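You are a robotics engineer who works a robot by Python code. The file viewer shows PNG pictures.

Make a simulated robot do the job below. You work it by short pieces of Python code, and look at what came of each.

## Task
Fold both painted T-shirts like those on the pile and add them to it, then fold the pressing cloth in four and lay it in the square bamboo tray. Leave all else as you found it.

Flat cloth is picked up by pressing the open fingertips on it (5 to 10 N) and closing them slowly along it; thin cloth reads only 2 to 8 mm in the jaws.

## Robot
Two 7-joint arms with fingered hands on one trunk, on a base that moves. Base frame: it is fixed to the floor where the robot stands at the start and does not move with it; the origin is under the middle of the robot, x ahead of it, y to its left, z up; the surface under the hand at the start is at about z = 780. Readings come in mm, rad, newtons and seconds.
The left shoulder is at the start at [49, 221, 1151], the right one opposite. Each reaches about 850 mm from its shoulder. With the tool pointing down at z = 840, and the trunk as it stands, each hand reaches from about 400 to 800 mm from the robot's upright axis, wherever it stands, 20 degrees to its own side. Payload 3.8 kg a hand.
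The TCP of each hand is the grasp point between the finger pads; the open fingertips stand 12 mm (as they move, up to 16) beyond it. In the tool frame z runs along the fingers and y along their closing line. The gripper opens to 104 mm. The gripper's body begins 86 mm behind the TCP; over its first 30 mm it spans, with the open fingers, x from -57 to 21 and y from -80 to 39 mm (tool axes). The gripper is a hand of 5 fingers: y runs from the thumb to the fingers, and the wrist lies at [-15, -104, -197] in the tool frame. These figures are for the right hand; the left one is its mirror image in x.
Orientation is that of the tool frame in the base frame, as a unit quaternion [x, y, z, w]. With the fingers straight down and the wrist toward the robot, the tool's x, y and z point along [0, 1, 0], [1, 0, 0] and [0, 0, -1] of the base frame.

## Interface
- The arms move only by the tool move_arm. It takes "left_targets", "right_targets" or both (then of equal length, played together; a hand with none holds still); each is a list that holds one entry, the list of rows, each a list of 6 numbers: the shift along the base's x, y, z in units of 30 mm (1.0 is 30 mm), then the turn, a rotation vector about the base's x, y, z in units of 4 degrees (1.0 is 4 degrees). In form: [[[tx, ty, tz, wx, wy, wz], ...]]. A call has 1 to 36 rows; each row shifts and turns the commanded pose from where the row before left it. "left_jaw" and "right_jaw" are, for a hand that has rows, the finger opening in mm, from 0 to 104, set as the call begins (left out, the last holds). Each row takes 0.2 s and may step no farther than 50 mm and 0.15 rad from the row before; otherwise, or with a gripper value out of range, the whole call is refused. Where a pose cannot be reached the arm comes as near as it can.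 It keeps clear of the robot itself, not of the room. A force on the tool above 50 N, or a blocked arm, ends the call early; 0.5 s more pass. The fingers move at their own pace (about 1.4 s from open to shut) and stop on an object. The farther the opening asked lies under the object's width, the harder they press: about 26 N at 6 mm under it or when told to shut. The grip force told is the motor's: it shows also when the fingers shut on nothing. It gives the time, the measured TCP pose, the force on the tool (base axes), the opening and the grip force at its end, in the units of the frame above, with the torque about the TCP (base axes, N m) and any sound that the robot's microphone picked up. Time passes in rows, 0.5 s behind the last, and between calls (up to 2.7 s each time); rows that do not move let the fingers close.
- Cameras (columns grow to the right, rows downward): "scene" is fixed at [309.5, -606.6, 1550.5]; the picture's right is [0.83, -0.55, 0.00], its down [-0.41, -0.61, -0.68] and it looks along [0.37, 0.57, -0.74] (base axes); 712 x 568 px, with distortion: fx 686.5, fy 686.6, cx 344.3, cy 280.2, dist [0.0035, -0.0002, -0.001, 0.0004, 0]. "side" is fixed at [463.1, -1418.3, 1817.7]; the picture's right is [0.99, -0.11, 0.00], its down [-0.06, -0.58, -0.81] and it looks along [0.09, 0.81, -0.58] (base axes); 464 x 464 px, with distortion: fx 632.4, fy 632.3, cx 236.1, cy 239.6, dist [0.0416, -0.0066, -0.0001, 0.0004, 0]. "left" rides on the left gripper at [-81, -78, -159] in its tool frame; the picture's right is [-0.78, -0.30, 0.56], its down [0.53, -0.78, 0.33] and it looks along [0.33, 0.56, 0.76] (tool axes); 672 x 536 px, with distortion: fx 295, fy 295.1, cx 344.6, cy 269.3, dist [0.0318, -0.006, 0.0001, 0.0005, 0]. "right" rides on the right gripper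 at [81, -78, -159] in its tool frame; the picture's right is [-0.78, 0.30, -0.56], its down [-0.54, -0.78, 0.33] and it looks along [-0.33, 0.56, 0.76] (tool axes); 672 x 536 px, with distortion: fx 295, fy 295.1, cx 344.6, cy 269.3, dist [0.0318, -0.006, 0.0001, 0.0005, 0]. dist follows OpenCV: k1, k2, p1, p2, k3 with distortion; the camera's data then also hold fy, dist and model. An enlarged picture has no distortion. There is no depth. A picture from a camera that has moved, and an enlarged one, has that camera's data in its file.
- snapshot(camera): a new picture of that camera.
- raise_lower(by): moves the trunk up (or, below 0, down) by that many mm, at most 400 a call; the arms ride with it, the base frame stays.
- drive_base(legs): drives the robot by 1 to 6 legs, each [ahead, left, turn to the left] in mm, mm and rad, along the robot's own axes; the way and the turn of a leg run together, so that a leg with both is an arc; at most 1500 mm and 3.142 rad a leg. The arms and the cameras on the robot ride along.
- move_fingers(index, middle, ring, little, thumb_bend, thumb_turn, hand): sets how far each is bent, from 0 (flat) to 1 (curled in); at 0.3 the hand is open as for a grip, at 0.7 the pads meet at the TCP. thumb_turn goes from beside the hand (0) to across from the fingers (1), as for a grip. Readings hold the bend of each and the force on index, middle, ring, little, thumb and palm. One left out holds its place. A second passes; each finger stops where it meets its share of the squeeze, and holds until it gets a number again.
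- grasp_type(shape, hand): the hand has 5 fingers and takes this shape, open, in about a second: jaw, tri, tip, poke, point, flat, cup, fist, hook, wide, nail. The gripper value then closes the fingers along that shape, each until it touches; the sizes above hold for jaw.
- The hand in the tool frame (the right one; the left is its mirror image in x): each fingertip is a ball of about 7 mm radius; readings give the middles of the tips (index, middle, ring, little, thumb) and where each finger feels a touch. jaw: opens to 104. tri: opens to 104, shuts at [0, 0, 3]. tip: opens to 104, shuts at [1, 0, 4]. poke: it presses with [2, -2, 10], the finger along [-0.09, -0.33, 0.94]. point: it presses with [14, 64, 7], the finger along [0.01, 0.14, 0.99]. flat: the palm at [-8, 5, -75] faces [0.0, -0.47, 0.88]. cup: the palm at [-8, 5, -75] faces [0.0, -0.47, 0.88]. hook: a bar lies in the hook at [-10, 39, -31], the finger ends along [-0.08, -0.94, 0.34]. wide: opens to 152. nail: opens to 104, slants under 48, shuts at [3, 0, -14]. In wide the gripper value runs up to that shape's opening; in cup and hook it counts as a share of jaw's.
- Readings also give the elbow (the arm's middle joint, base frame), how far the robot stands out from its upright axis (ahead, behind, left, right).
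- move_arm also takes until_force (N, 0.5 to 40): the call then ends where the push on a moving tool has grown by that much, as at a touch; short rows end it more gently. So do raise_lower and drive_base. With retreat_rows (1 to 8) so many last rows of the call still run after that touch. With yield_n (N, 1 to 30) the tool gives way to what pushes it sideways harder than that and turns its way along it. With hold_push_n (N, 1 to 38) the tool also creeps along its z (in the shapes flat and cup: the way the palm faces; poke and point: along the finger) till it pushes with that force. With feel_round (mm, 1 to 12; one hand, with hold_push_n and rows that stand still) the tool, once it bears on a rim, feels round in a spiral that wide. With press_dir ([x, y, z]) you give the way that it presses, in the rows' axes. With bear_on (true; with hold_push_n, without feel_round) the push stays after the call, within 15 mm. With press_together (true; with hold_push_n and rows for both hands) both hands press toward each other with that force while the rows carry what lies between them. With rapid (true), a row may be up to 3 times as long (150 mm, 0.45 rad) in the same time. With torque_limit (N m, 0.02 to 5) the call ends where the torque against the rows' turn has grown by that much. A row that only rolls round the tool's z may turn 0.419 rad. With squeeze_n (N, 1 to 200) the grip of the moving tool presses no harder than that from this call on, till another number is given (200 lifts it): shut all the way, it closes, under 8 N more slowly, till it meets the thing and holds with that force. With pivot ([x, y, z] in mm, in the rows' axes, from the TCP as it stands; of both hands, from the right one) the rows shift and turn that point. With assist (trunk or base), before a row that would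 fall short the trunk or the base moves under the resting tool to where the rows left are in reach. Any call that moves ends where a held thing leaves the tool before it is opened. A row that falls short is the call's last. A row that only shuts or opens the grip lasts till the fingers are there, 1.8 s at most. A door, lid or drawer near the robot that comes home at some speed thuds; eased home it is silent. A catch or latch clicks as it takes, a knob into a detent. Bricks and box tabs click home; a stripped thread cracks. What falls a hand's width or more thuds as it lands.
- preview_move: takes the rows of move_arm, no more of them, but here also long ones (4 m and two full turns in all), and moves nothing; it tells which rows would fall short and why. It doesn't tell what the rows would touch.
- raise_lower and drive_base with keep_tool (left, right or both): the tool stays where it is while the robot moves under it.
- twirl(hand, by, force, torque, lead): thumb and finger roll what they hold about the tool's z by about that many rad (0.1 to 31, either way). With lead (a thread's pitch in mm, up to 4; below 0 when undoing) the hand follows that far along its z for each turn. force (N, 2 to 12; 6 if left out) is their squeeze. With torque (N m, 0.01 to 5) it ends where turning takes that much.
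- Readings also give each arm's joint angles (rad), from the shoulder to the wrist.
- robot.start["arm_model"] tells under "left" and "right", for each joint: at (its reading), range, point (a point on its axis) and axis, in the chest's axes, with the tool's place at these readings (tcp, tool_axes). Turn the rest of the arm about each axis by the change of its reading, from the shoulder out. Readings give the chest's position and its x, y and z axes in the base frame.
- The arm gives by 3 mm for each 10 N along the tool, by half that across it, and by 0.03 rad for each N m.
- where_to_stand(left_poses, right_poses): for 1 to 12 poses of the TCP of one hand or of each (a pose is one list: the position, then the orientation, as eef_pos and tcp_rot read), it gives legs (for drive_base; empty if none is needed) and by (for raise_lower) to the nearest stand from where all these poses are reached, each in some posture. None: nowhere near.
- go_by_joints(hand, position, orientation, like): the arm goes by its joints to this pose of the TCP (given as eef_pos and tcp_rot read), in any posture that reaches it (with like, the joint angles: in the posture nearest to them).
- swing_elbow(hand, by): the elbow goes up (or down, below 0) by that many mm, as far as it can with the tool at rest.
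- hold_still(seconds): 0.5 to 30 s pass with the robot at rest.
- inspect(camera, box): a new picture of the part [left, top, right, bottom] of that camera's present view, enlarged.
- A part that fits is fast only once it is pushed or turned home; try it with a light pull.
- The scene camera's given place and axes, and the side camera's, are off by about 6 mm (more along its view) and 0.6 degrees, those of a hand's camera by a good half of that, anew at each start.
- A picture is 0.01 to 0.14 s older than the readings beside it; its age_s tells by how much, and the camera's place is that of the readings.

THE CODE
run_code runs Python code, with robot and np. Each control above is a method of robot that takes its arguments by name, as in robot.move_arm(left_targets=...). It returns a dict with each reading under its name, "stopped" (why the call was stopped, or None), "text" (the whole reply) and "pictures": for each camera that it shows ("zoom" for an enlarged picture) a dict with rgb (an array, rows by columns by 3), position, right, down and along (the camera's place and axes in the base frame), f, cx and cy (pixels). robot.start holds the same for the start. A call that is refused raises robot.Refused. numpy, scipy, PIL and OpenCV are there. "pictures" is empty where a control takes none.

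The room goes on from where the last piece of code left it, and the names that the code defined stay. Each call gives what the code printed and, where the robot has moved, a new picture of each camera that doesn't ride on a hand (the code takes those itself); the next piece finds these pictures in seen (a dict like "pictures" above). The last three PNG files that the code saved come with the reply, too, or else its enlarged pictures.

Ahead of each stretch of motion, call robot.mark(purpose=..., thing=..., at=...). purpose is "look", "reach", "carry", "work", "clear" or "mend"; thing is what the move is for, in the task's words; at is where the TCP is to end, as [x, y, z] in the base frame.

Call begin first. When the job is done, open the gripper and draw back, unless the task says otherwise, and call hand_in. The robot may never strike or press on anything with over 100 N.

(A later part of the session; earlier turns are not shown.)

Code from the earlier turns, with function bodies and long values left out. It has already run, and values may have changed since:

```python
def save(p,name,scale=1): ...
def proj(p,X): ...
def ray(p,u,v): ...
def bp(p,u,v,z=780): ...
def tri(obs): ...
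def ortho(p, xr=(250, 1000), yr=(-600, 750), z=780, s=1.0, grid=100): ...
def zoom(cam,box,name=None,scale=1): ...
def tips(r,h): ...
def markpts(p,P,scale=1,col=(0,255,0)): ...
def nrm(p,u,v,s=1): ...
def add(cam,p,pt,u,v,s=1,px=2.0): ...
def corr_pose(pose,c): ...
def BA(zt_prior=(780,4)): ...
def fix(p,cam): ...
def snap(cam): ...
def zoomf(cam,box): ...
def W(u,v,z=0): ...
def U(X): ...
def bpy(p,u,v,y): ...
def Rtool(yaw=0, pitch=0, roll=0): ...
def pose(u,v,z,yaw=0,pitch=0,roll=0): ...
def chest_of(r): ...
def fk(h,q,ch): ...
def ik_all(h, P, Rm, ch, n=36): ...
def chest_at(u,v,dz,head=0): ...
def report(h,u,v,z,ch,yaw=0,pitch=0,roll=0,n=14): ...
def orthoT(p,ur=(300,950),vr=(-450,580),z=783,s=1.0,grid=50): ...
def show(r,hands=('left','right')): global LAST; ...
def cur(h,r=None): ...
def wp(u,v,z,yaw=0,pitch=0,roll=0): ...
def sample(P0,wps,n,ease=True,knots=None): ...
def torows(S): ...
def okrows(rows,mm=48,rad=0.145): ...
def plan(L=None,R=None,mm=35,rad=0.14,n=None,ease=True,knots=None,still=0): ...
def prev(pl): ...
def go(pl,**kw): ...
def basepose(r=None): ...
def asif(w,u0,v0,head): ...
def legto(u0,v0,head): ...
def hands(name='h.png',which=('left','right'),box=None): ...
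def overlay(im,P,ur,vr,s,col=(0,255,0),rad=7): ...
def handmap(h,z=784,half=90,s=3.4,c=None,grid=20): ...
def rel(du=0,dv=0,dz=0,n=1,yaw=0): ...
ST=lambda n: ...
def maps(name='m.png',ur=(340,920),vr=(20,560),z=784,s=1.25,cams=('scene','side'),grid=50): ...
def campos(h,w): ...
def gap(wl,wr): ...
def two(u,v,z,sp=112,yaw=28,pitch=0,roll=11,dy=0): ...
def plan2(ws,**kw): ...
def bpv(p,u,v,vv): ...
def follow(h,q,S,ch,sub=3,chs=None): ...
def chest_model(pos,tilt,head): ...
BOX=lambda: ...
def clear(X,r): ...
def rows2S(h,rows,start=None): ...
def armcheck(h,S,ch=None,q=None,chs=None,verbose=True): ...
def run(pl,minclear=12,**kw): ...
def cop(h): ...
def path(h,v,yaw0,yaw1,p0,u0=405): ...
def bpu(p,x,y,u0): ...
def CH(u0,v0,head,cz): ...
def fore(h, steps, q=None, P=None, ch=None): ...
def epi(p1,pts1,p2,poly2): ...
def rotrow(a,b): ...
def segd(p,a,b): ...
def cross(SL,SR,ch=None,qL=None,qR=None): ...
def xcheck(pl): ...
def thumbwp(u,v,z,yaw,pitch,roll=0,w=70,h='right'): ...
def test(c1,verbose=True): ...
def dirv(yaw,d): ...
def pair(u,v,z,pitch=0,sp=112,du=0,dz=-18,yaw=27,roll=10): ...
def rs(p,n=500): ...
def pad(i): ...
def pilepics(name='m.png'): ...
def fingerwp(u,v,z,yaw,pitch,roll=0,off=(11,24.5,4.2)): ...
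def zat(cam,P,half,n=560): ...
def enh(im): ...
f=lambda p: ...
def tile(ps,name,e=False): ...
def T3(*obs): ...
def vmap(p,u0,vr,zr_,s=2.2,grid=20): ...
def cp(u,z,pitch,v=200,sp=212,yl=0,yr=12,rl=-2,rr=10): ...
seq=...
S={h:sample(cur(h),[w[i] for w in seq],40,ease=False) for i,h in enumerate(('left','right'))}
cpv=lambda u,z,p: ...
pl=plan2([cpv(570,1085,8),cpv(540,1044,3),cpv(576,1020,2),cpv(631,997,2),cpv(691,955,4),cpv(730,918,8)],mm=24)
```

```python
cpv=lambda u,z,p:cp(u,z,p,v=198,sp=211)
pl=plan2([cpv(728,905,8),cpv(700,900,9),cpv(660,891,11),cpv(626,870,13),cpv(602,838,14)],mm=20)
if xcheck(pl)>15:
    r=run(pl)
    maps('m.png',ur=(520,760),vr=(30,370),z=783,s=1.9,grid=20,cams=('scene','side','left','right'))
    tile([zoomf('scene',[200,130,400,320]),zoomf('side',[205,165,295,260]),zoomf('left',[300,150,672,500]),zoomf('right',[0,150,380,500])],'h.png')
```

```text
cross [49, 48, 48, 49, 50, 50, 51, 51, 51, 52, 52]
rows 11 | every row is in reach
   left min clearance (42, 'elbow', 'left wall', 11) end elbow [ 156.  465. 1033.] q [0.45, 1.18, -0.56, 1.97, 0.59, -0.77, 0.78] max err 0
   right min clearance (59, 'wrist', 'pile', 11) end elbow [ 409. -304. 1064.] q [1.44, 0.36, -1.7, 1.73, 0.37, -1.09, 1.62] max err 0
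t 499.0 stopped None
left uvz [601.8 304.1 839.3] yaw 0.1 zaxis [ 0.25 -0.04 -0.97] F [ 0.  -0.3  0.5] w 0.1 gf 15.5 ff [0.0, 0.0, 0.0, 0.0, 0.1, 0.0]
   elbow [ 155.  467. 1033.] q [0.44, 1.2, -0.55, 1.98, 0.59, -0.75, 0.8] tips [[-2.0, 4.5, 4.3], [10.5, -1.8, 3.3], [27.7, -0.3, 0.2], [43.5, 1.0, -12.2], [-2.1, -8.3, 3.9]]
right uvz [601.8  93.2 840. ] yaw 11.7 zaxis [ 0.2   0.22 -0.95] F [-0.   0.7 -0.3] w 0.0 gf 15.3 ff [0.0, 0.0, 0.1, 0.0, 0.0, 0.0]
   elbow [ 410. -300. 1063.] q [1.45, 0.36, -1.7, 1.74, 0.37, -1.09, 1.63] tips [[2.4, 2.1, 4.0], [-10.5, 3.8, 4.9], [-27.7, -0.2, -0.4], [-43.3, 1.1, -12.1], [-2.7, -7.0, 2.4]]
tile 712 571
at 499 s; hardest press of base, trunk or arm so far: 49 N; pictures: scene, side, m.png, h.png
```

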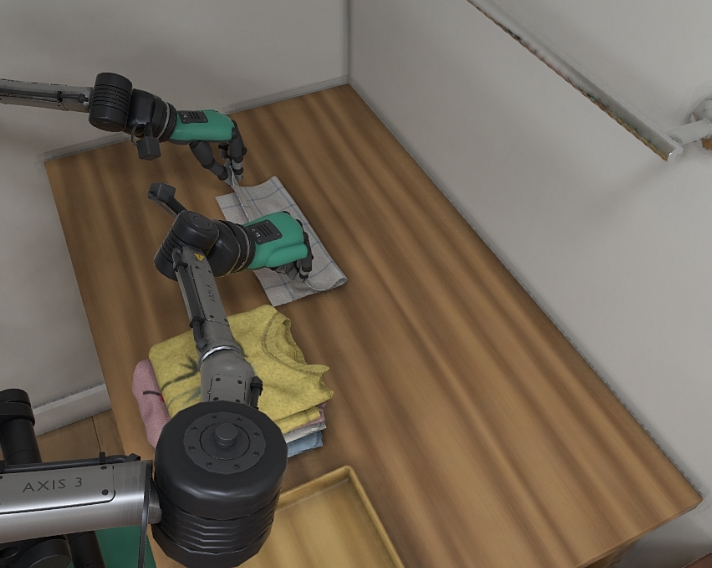

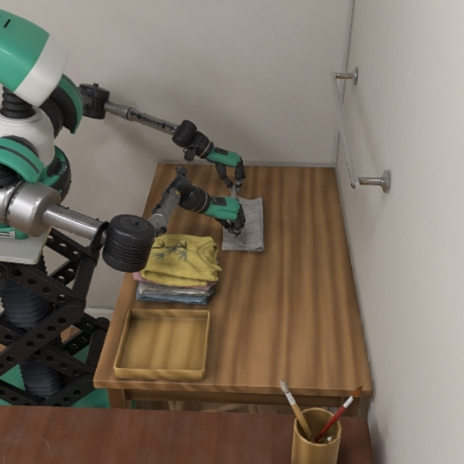

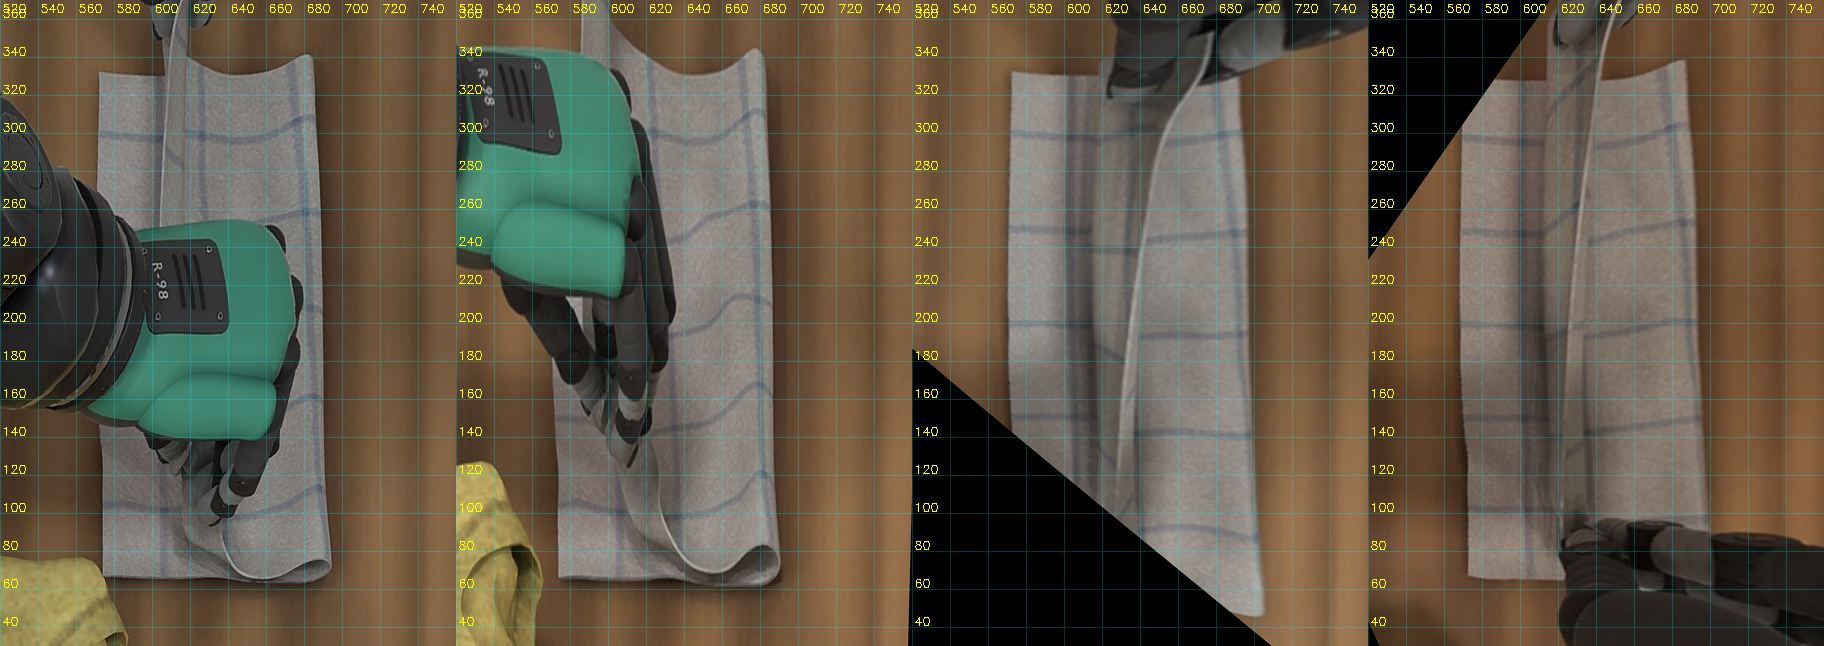

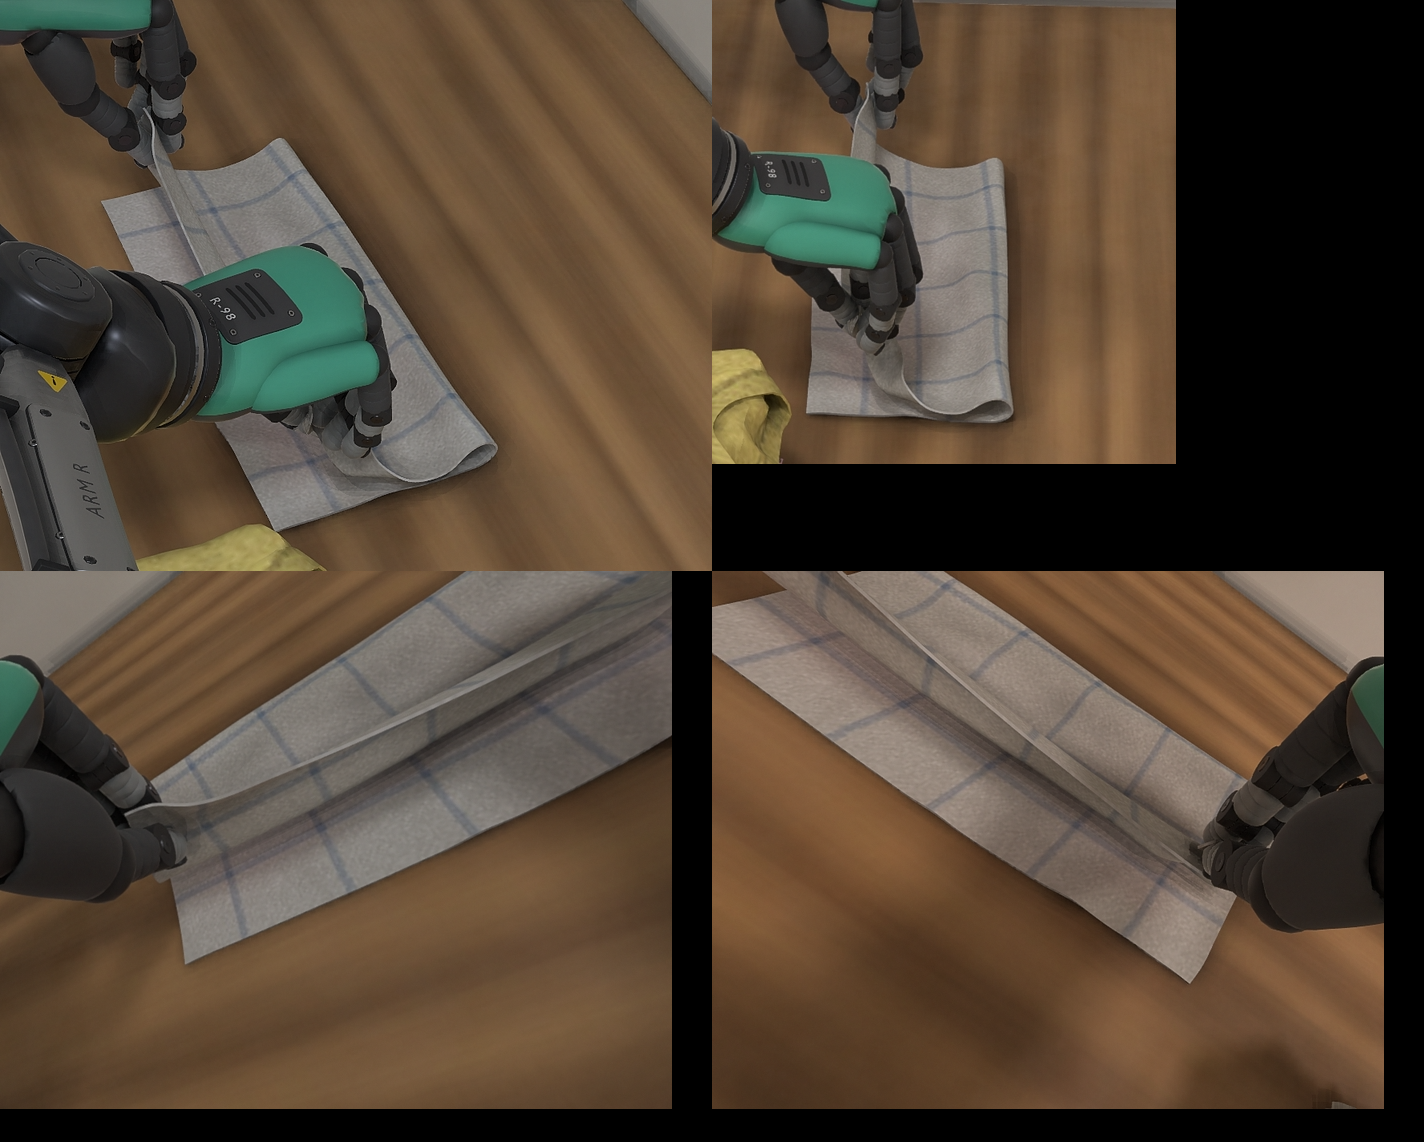

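```python
def cp2(u,z,p,dl=7): return wp(u+dl,198+105.5,z,0,p,-2),wp(u,198-105.5,z,12,p,10)
pl=plan2([cp2(635,870,13,2),cp2(680,897,11,4),cp2(708,902,10,6),cp2(700,901,10),cp2(673,896,11),cp2(640,867,13),cp2(610,837,14),cp2(592,819,15)],mm=22)
if xcheck(pl)>15:
    robot.mark(purpose='mend',thing='pressing cloth, first fold',at=list(cp2(582,808,15)[0][0]))
    r=run(pl)
    maps('m.png',ur=(520,760),vr=(30,370),z=785,s=1.9,grid=20,cams=('scene','side','left','right'))
```

```text
cross [53, 52, 52, 51, 51, 51, 50, 50, 50, 51, 51, 52, 52, 52, 53, 53, 53, 53, 53]
rows 19 | every row is in reach
   left min clearance (42, 'elbow', 'left wall', 1) end elbow [ 151.  463. 1027.] q [0.4, 1.17, -0.56, 1.96, 0.52, -0.72, 0.82] max err 0
   right min clearance (37, 'wrist', 'pile', 19) end elbow [ 406. -303. 1054.] q [1.41, 0.35, -1.73, 1.75, 0.29, -1.09, 1.68] max err 0
t 503.5 stopped None
left uvz [598.7 303.  819.1] yaw 0.3 zaxis [ 0.26 -0.03 -0.96] F [-0.2 -0.7 -0.2] w 0.1 gf 14.7 ff [0.0, 0.0, 0.1, 0.0, 0.0, 0.0]
   elbow [ 151.  465. 1025.] q [0.4, 1.17, -0.56, 1.97, 0.5, -0.73, 0.84] tips [[-2.0, 4.5, 4.3], [10.5, -1.8, 3.3], [27.7, -0.3, 0.2], [43.5, 1.0, -12.2], [-2.1, -8.3, 3.9]]
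right uvz [592.   92.9 817.1] yaw 12.3 zaxis [ 0.22  0.22 -0.95] F [0.3 0.  0.2] w 0.0 gf 14.9 ff [0.0, 0.0, 0.0, 0.1, 0.0, 0.0]
   elbow [ 407. -300. 1050.] q [1.4, 0.36, -1.73, 1.75, 0.29, -1.09, 1.67] tips [[2.4, 2.1, 4.0], [-10.5, 3.8, 4.9], [-27.7, -0.2, -0.4], [-43.3, 1.1, -12.1], [-2.7, -7.0, 2.4]]
at 504 s; hardest press of base, trunk or arm so far: 49 N; pictures: scene, side, m.png
```

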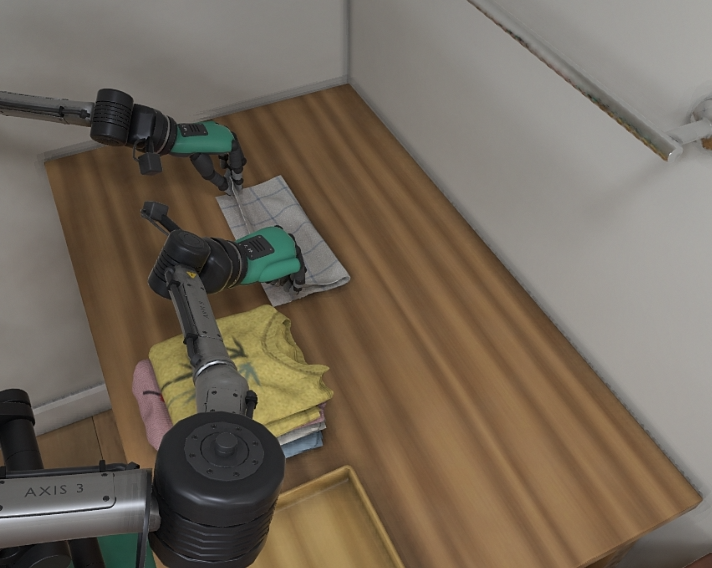

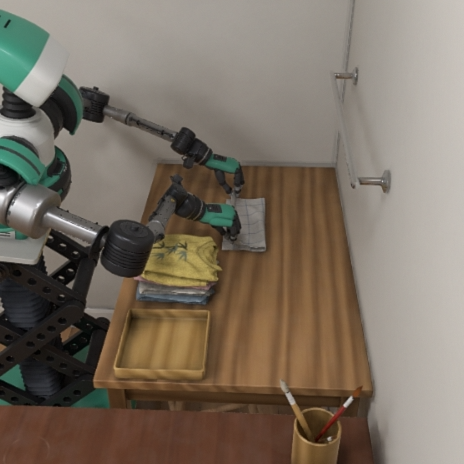

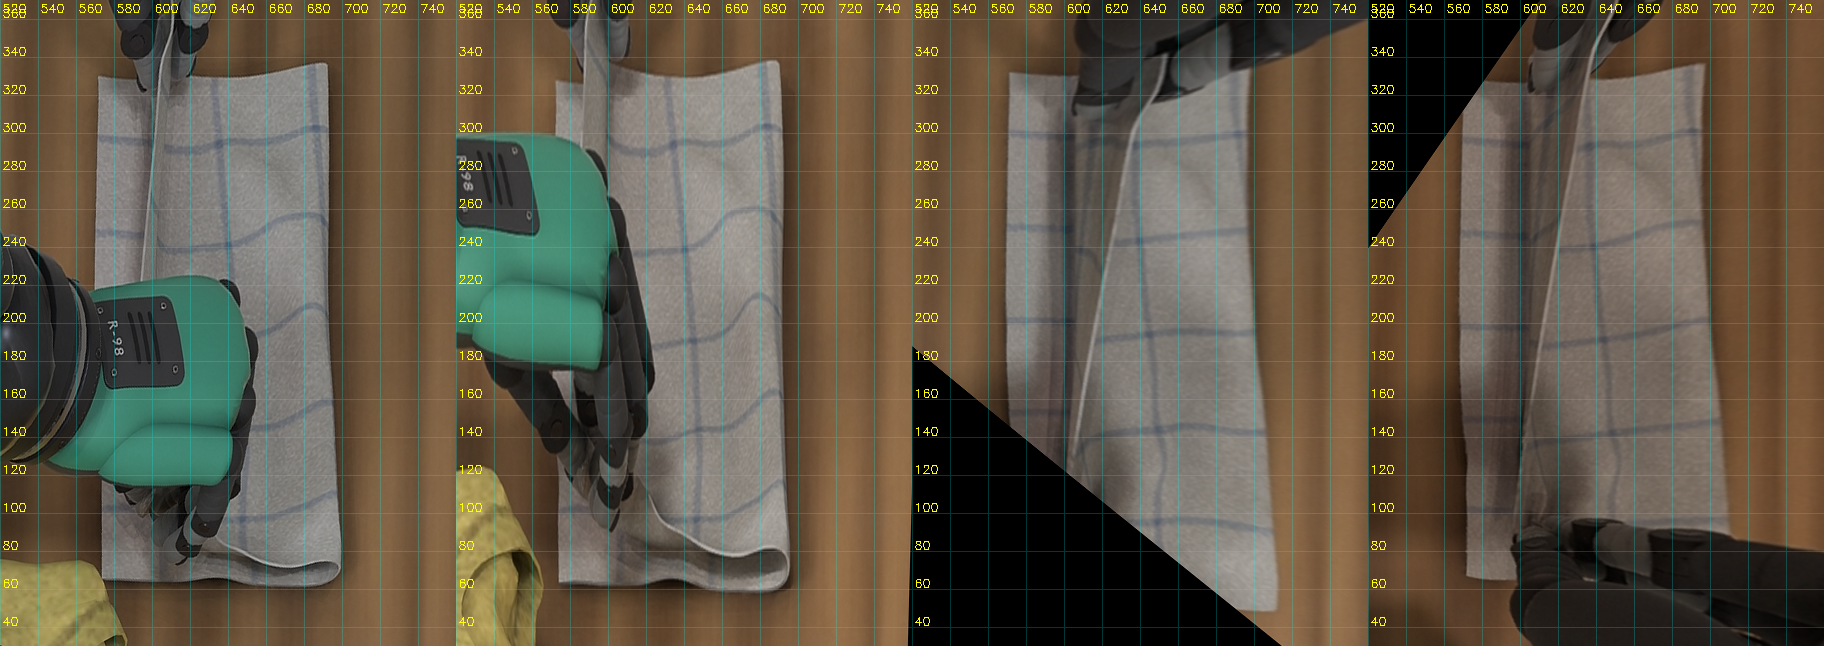

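```python
def cp3(ul,ur,z,p): return wp(ul,198+105,z,0,p,-2),wp(ur,198-105,z,12,p,10)
pl=plan2([cp3(642,632,858,13),cp3(690,672,888,11),cp3(710,690,892,10),cp3(692,672,888,11),cp3(661,640,860,13),cp3(630,609,830,14),cp3(607,587,809,15)],mm=22)
if xcheck(pl)>15:
    r=run(pl)
    maps('m.png',ur=(520,760),vr=(30,370),z=785,s=1.9,grid=20,cams=('scene','side','left','right'))
```

```text
cross [55]
rows 1 | every row is in reach
   left min clearance (49, 'elbow', 'left wall', 1) end elbow [ 158.  458. 1017.] q [0.43, 1.13, -0.58, 1.91, 0.51, -0.71, 0.8] max err 0
   right min clearance (27, 'wrist', 'pile', 1) end elbow [ 404. -302. 1047.] q [1.39, 0.35, -1.74, 1.74, 0.26, -1.09, 1.69] max err 0
t 504.2 stopped None
left uvz [608.  300.1 808.2] yaw -0.1 zaxis [ 0.25 -0.04 -0.97] F [ 0.2 -0.7 -0.2] w 0.1 gf 14.6 ff [0.0, 0.1, 0.0, 0.0, 0.0, 0.1]
   elbow [ 158.  457. 1018.] q [0.43, 1.13, -0.59, 1.92, 0.52, -0.7, 0.8] tips [[-2.0, 4.5, 4.3], [10.5, -1.8, 3.3], [27.7, -0.3, 0.2], [43.5, 1.0, -12.2], [-2.1, -8.3, 3.9]]
right uvz [587.   91.8 809.2] yaw 11.7 zaxis [ 0.21  0.22 -0.95] F [ 0.1  0.9 -0.6] w 0.0 gf 14.8 ff [0.0, 0.1, 0.1, 0.1, 0.0, 0.0]
   elbow [ 405. -301. 1049.] q [1.41, 0.35, -1.76, 1.75, 0.28, -1.1, 1.71] tips [[2.4, 2.1, 4.0], [-10.5, 3.8, 4.9], [-27.7, -0.2, -0.4], [-43.3, 1.1, -12.1], [-2.7, -7.0, 2.4]]
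at 504 s; hardest press of base, trunk or arm so far: 49 N; pictures: scene, side, m.png
```

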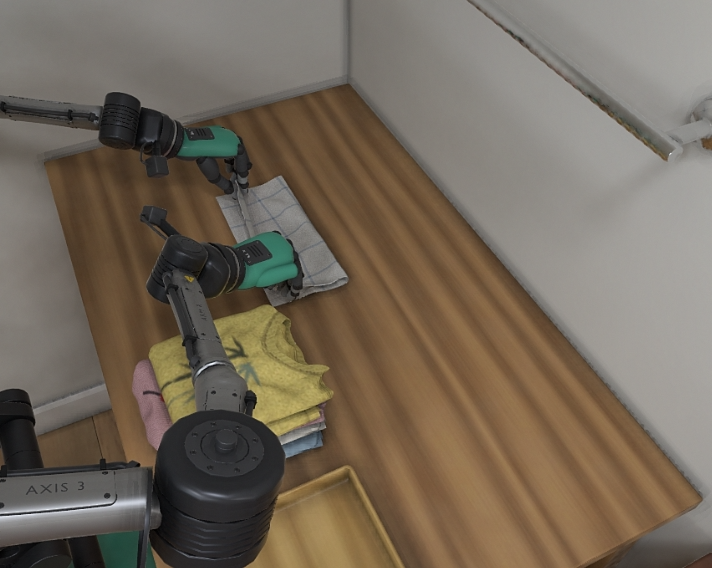

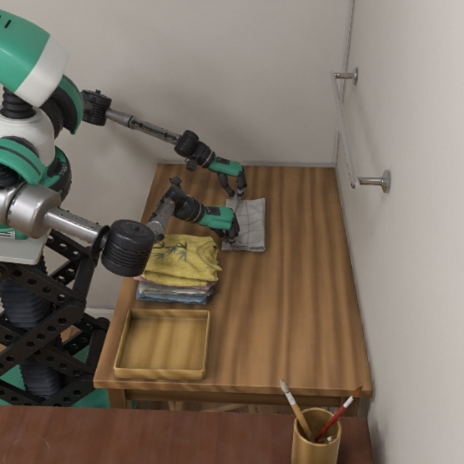

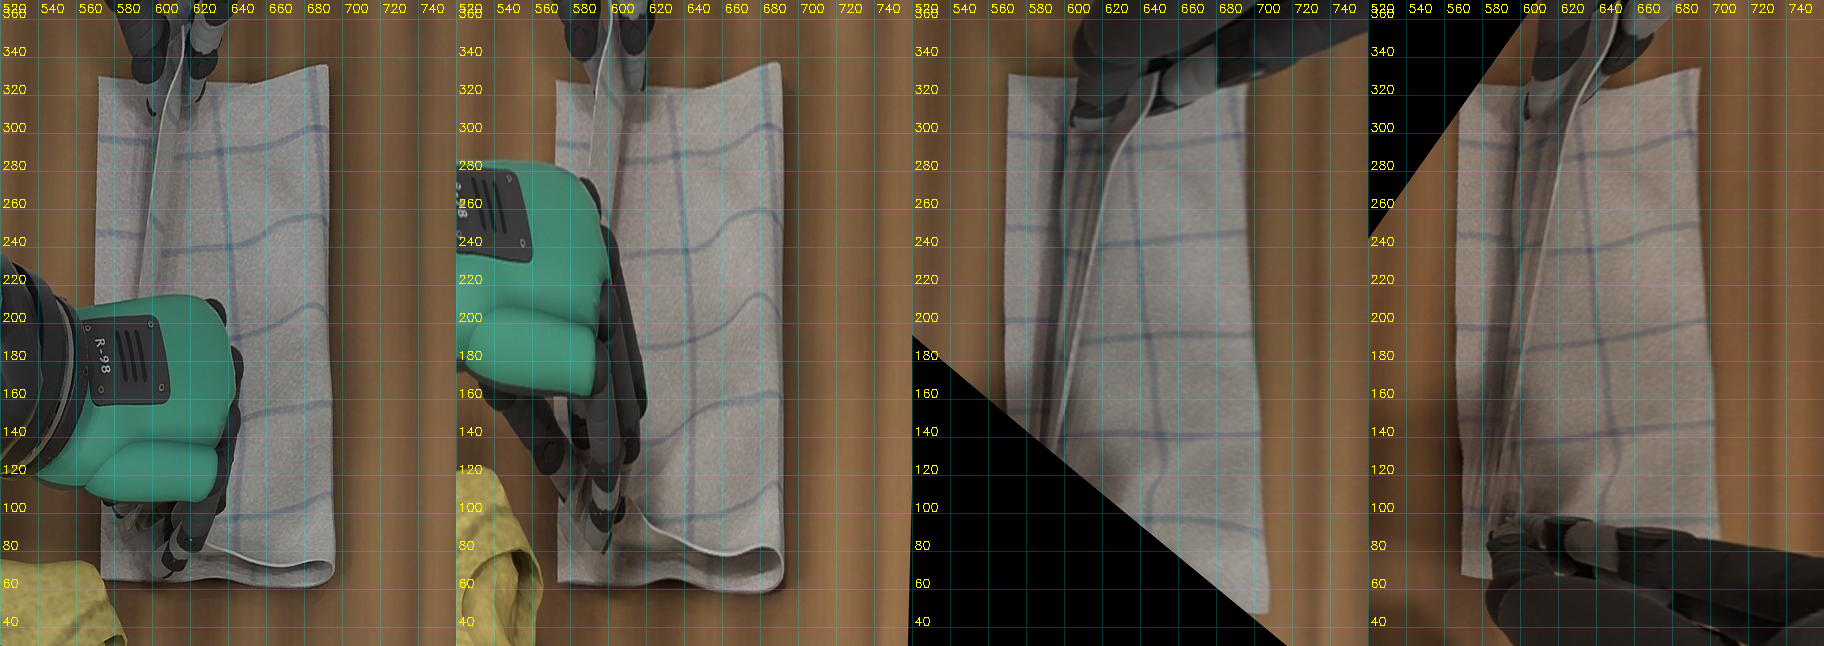

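```python
def cp3(ul,ur,z,p): return wp(ul,203+105,z,0,p,-2),wp(ur,203-105,z,12,p,10)
pl=plan2([cp3(645,630,855,13),cp3(690,672,888,11),cp3(710,691,892,10),cp3(692,673,888,11),cp3(661,641,860,13),cp3(630,610,830,14),cp3(607,588,809,15)],n=18)
print(okrows(pl['left_targets'][0],30,0.14))
if xcheck(pl)>15:
    r=run(pl)
    maps('m.png',ur=(520,760),vr=(30,370),z=785,s=1.9,grid=20,cams=('scene','side','left','right'))
```

```text
True
cross [54, 54, 54, 54, 54, 53, 53, 53, 52, 53, 53, 54, 54, 55, 55, 55, 55, 55]
rows 18 | every row is in reach
   left min clearance (46, 'elbow', 'left wall', 18) end elbow [ 157.  461. 1020.] q [0.42, 1.15, -0.58, 1.91, 0.51, -0.69, 0.8] max err 0
   right min clearance (27, 'wrist', 'pile', 18) end elbow [ 408. -297. 1051.] q [1.41, 0.33, -1.76, 1.74, 0.27, -1.09, 1.71] max err 0
t 508.2 stopped None
left uvz [605.7 309.6 808.6] yaw -0.1 zaxis [ 0.26 -0.03 -0.96] F [ 0.2 -1.3  0.3] w 0.1 gf 15.7 ff [0.0, 0.0, 0.1, 0.0, 0.1, 0.0]
   elbow [ 153.  458. 1017.] q [0.39, 1.14, -0.55, 1.91, 0.52, -0.69, 0.78] tips [[-2.0, 4.5, 4.3], [10.5, -1.8, 3.3], [27.7, -0.3, 0.2], [43.5, 1.0, -12.2], [-2.1, -8.3, 3.9]]
right uvz [588.5  99.2 809.4] yaw 12.3 zaxis [ 0.22  0.22 -0.95] F [-0.7  1.9  1.1] w 0.0 gf 15.1 ff [0.0, 0.0, 0.0, 0.0, 0.1, 0.0]
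   elbow [ 407. -295. 1047.] q [1.4, 0.33, -1.75, 1.73, 0.26, -1.09, 1.7] tips [[2.4, 2.1, 4.0], [-10.5, 3.8, 4.9], [-27.7, -0.2, -0.4], [-43.3, 1.1, -12.1], [-2.7, -7.0, 2.4]]
at 508 s; hardest press of base, trunk or arm so far: 49 N; pictures: scene, side, m.png
```

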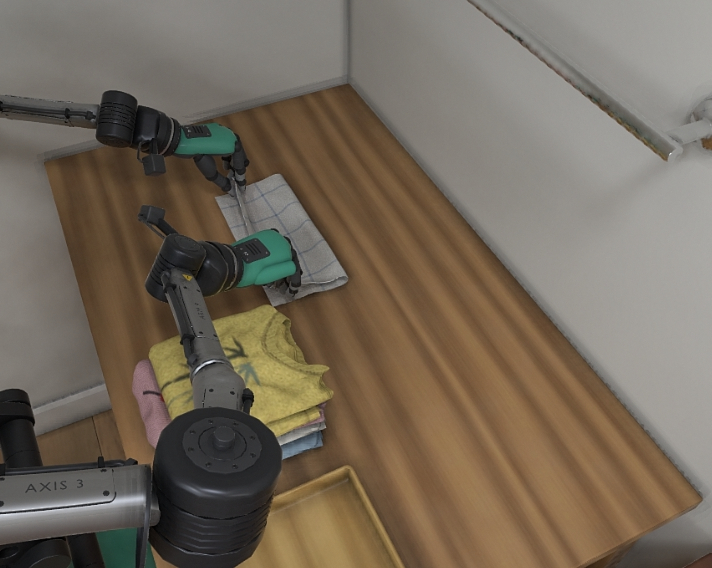

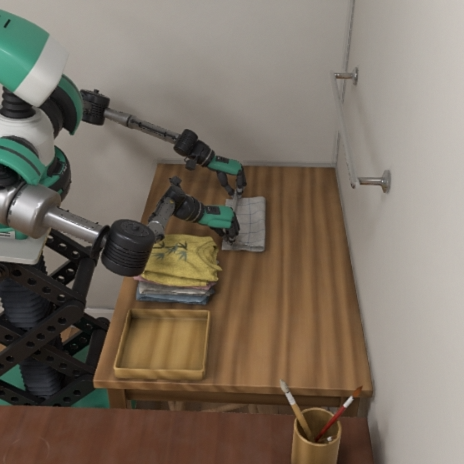

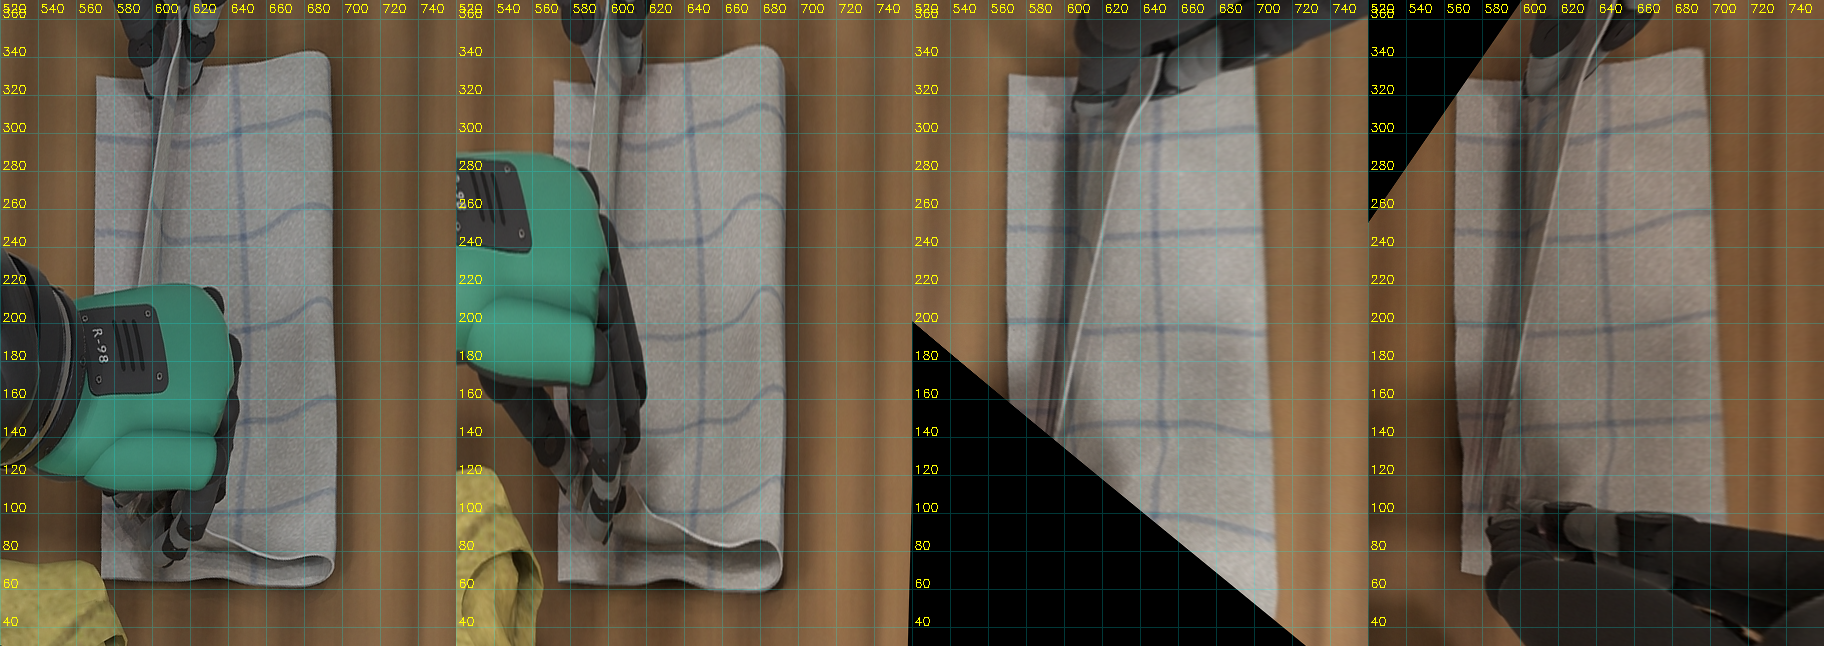

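```python
robot.mark(purpose='clear',thing='pressing cloth',at=list(W(570,312,850)))
L=ST(2)+rel(-24,0,4,2)+rel(-10,3,36,2);R=ST(2)+rel(-20,0,6,2)+rel(-8,-3,36,2)
r=robot.move_arm(left_targets=[L],right_targets=[R],left_jaw=34,right_jaw=34);show(r)
maps('m.png',ur=(520,760),vr=(30,370),z=785,s=1.9,grid=20,cams=('scene','side','left','right'))
tile([zoomf('scene',[200,130,400,320]),zoomf('side',[205,165,295,260]),zoomf('left',[270,150,672,500]),zoomf('right',[0,150,400,500])],'h.png')
```

```text
t 510.7 stopped None
left uvz [572.6 312.7 848.4] yaw -0.1 zaxis [ 0.26 -0.03 -0.96] F [-0.8 -0.1  0.6] w 35.2 gf 0.2 ff [0.1, 0.0, 0.0, 0.1, 0.0, 0.0]
   elbow [ 133.  483. 1077.] q [0.31, 1.36, -0.48, 2.09, 0.56, -0.68, 0.94] tips [[-5.7, 24.8, 3.9], [10.2, 24.4, 3.0], [27.0, 25.0, 0.1], [43.2, 26.9, -12.5], [1.0, -26.3, 2.7]]
right uvz [560.5  94.7 851.1] yaw 12.1 zaxis [ 0.22  0.22 -0.95] F [ 0.2 -0.2 -0.8] w 34.5 gf 0.0 ff [0.0, 0.0, 0.0, 0.1, 0.1, 0.0]
   elbow [ 409. -309. 1064.] q [1.44, 0.38, -1.71, 1.9, 0.32, -1.21, 1.69] tips [[6.2, 23.4, 3.8], [-11.0, 23.6, 4.5], [-27.1, 24.4, 0.1], [-42.9, 25.4, -11.6], [-0.1, -25.0, 2.7]]
tile 712 571
at 511 s; hardest press of base, trunk or arm so far: 49 N; pictures: scene, side, m.png, h.png
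```

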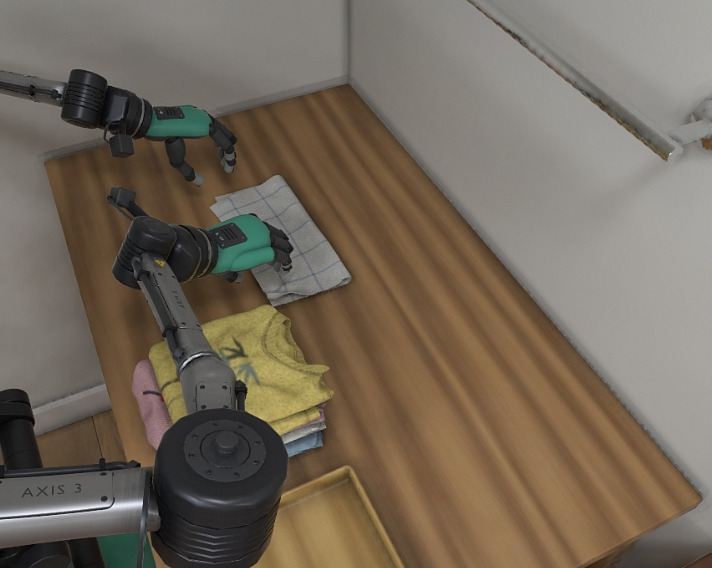

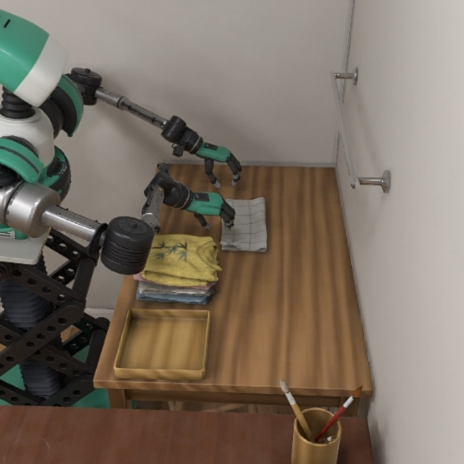

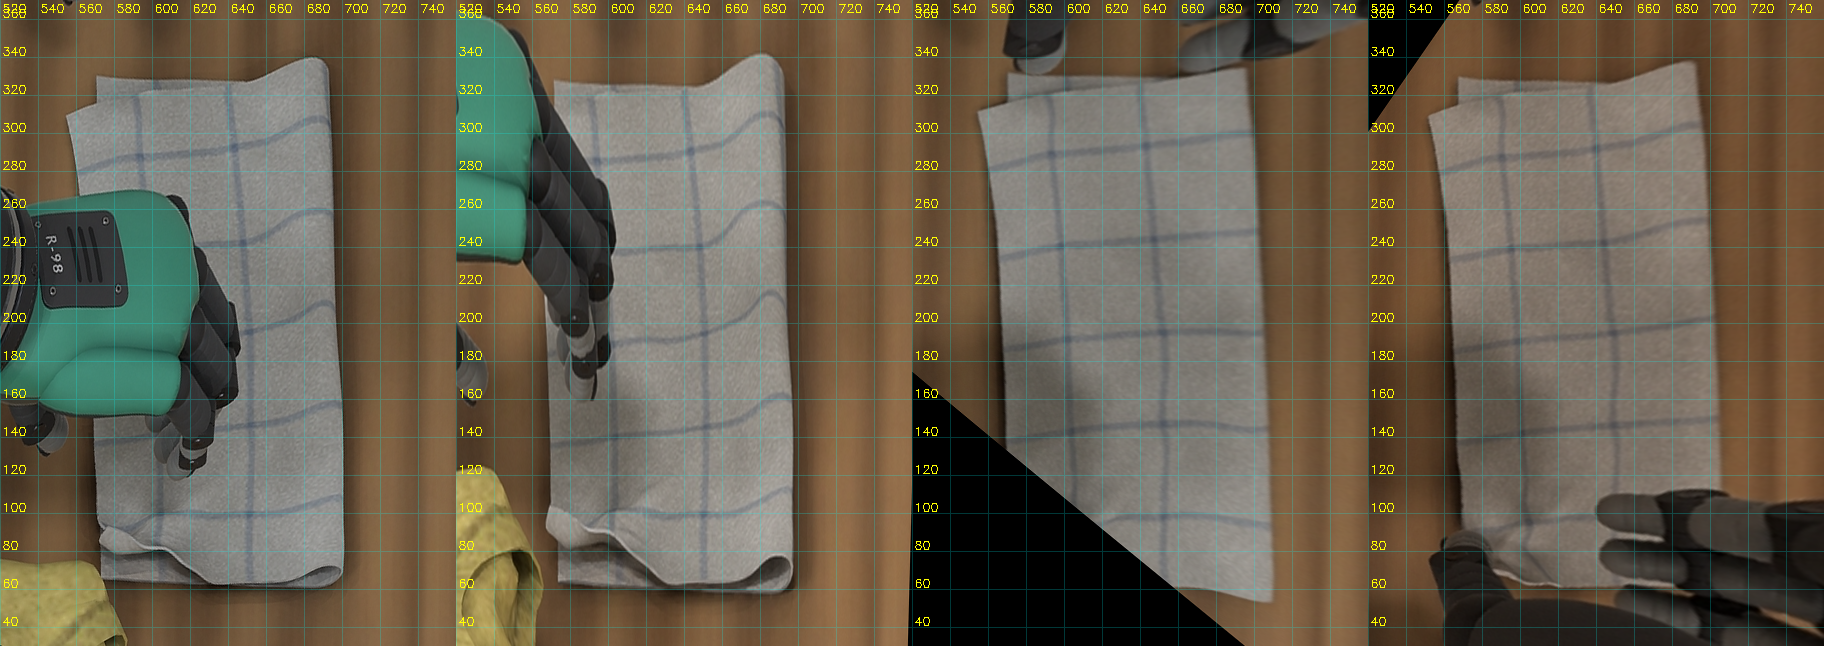

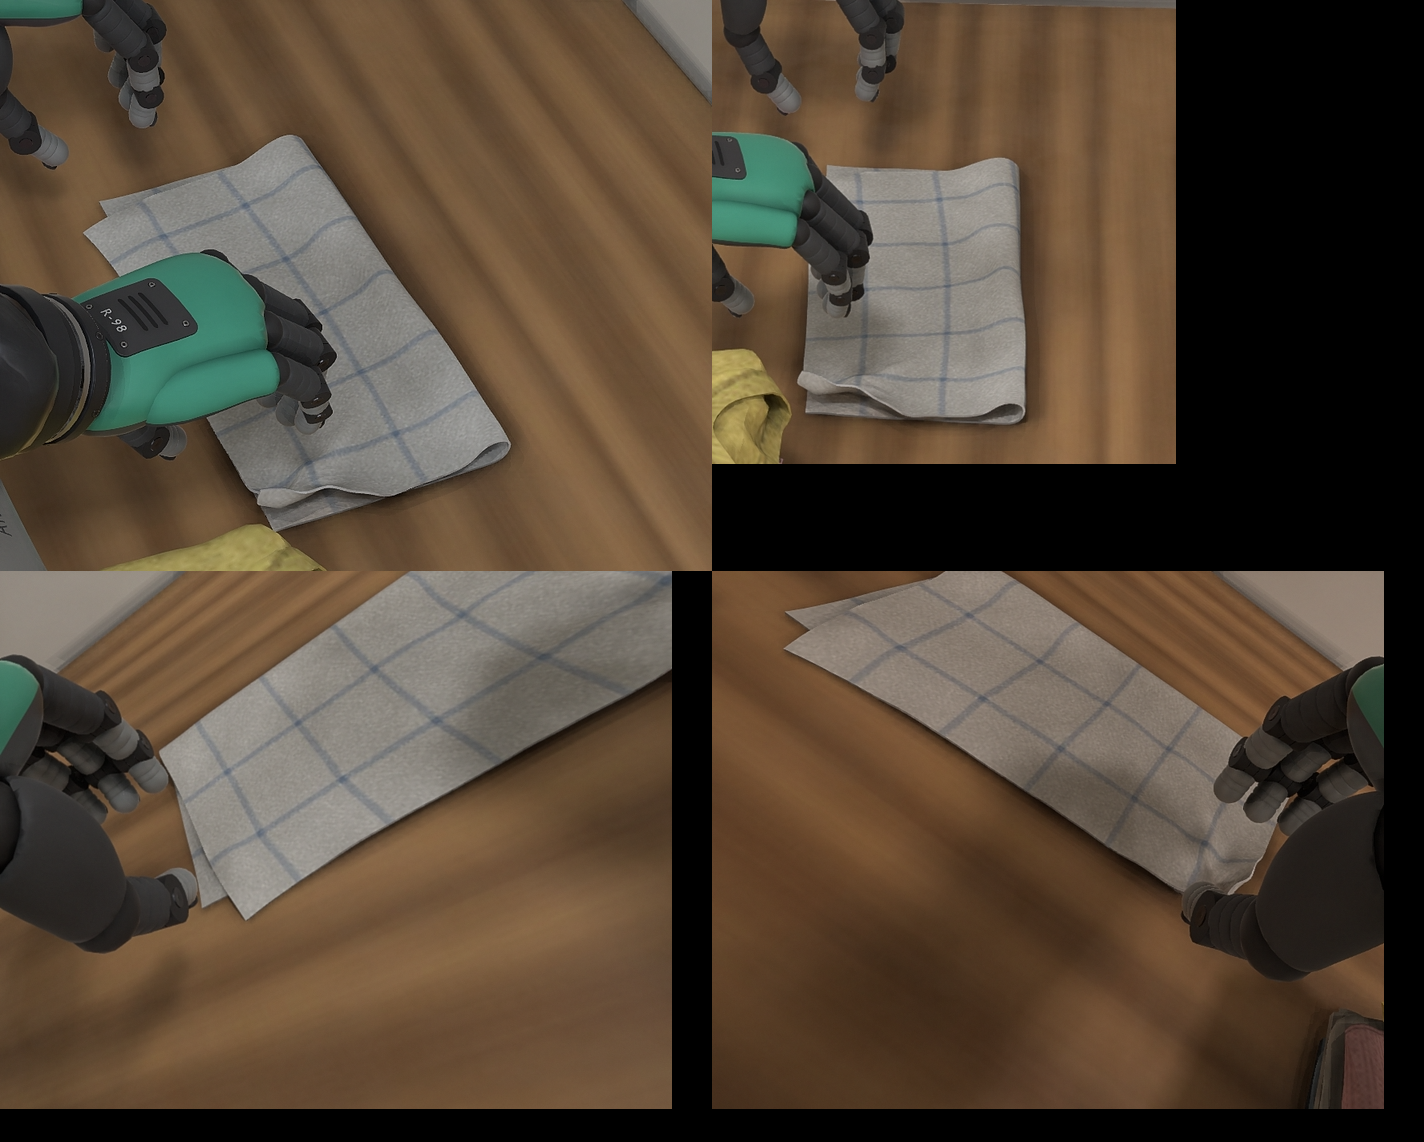

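```python
P_=W(585,80,790);zz=[zat('scene',P_,28),zat('side',P_,18),zat('right',P_,45),zat('left',W(630,320,785),90)]
tile(zz,'h.png',True)
```

```text
tile 712 571
at 511 s; hardest press of base, trunk or arm so far: 49 N; pictures: h.png
```

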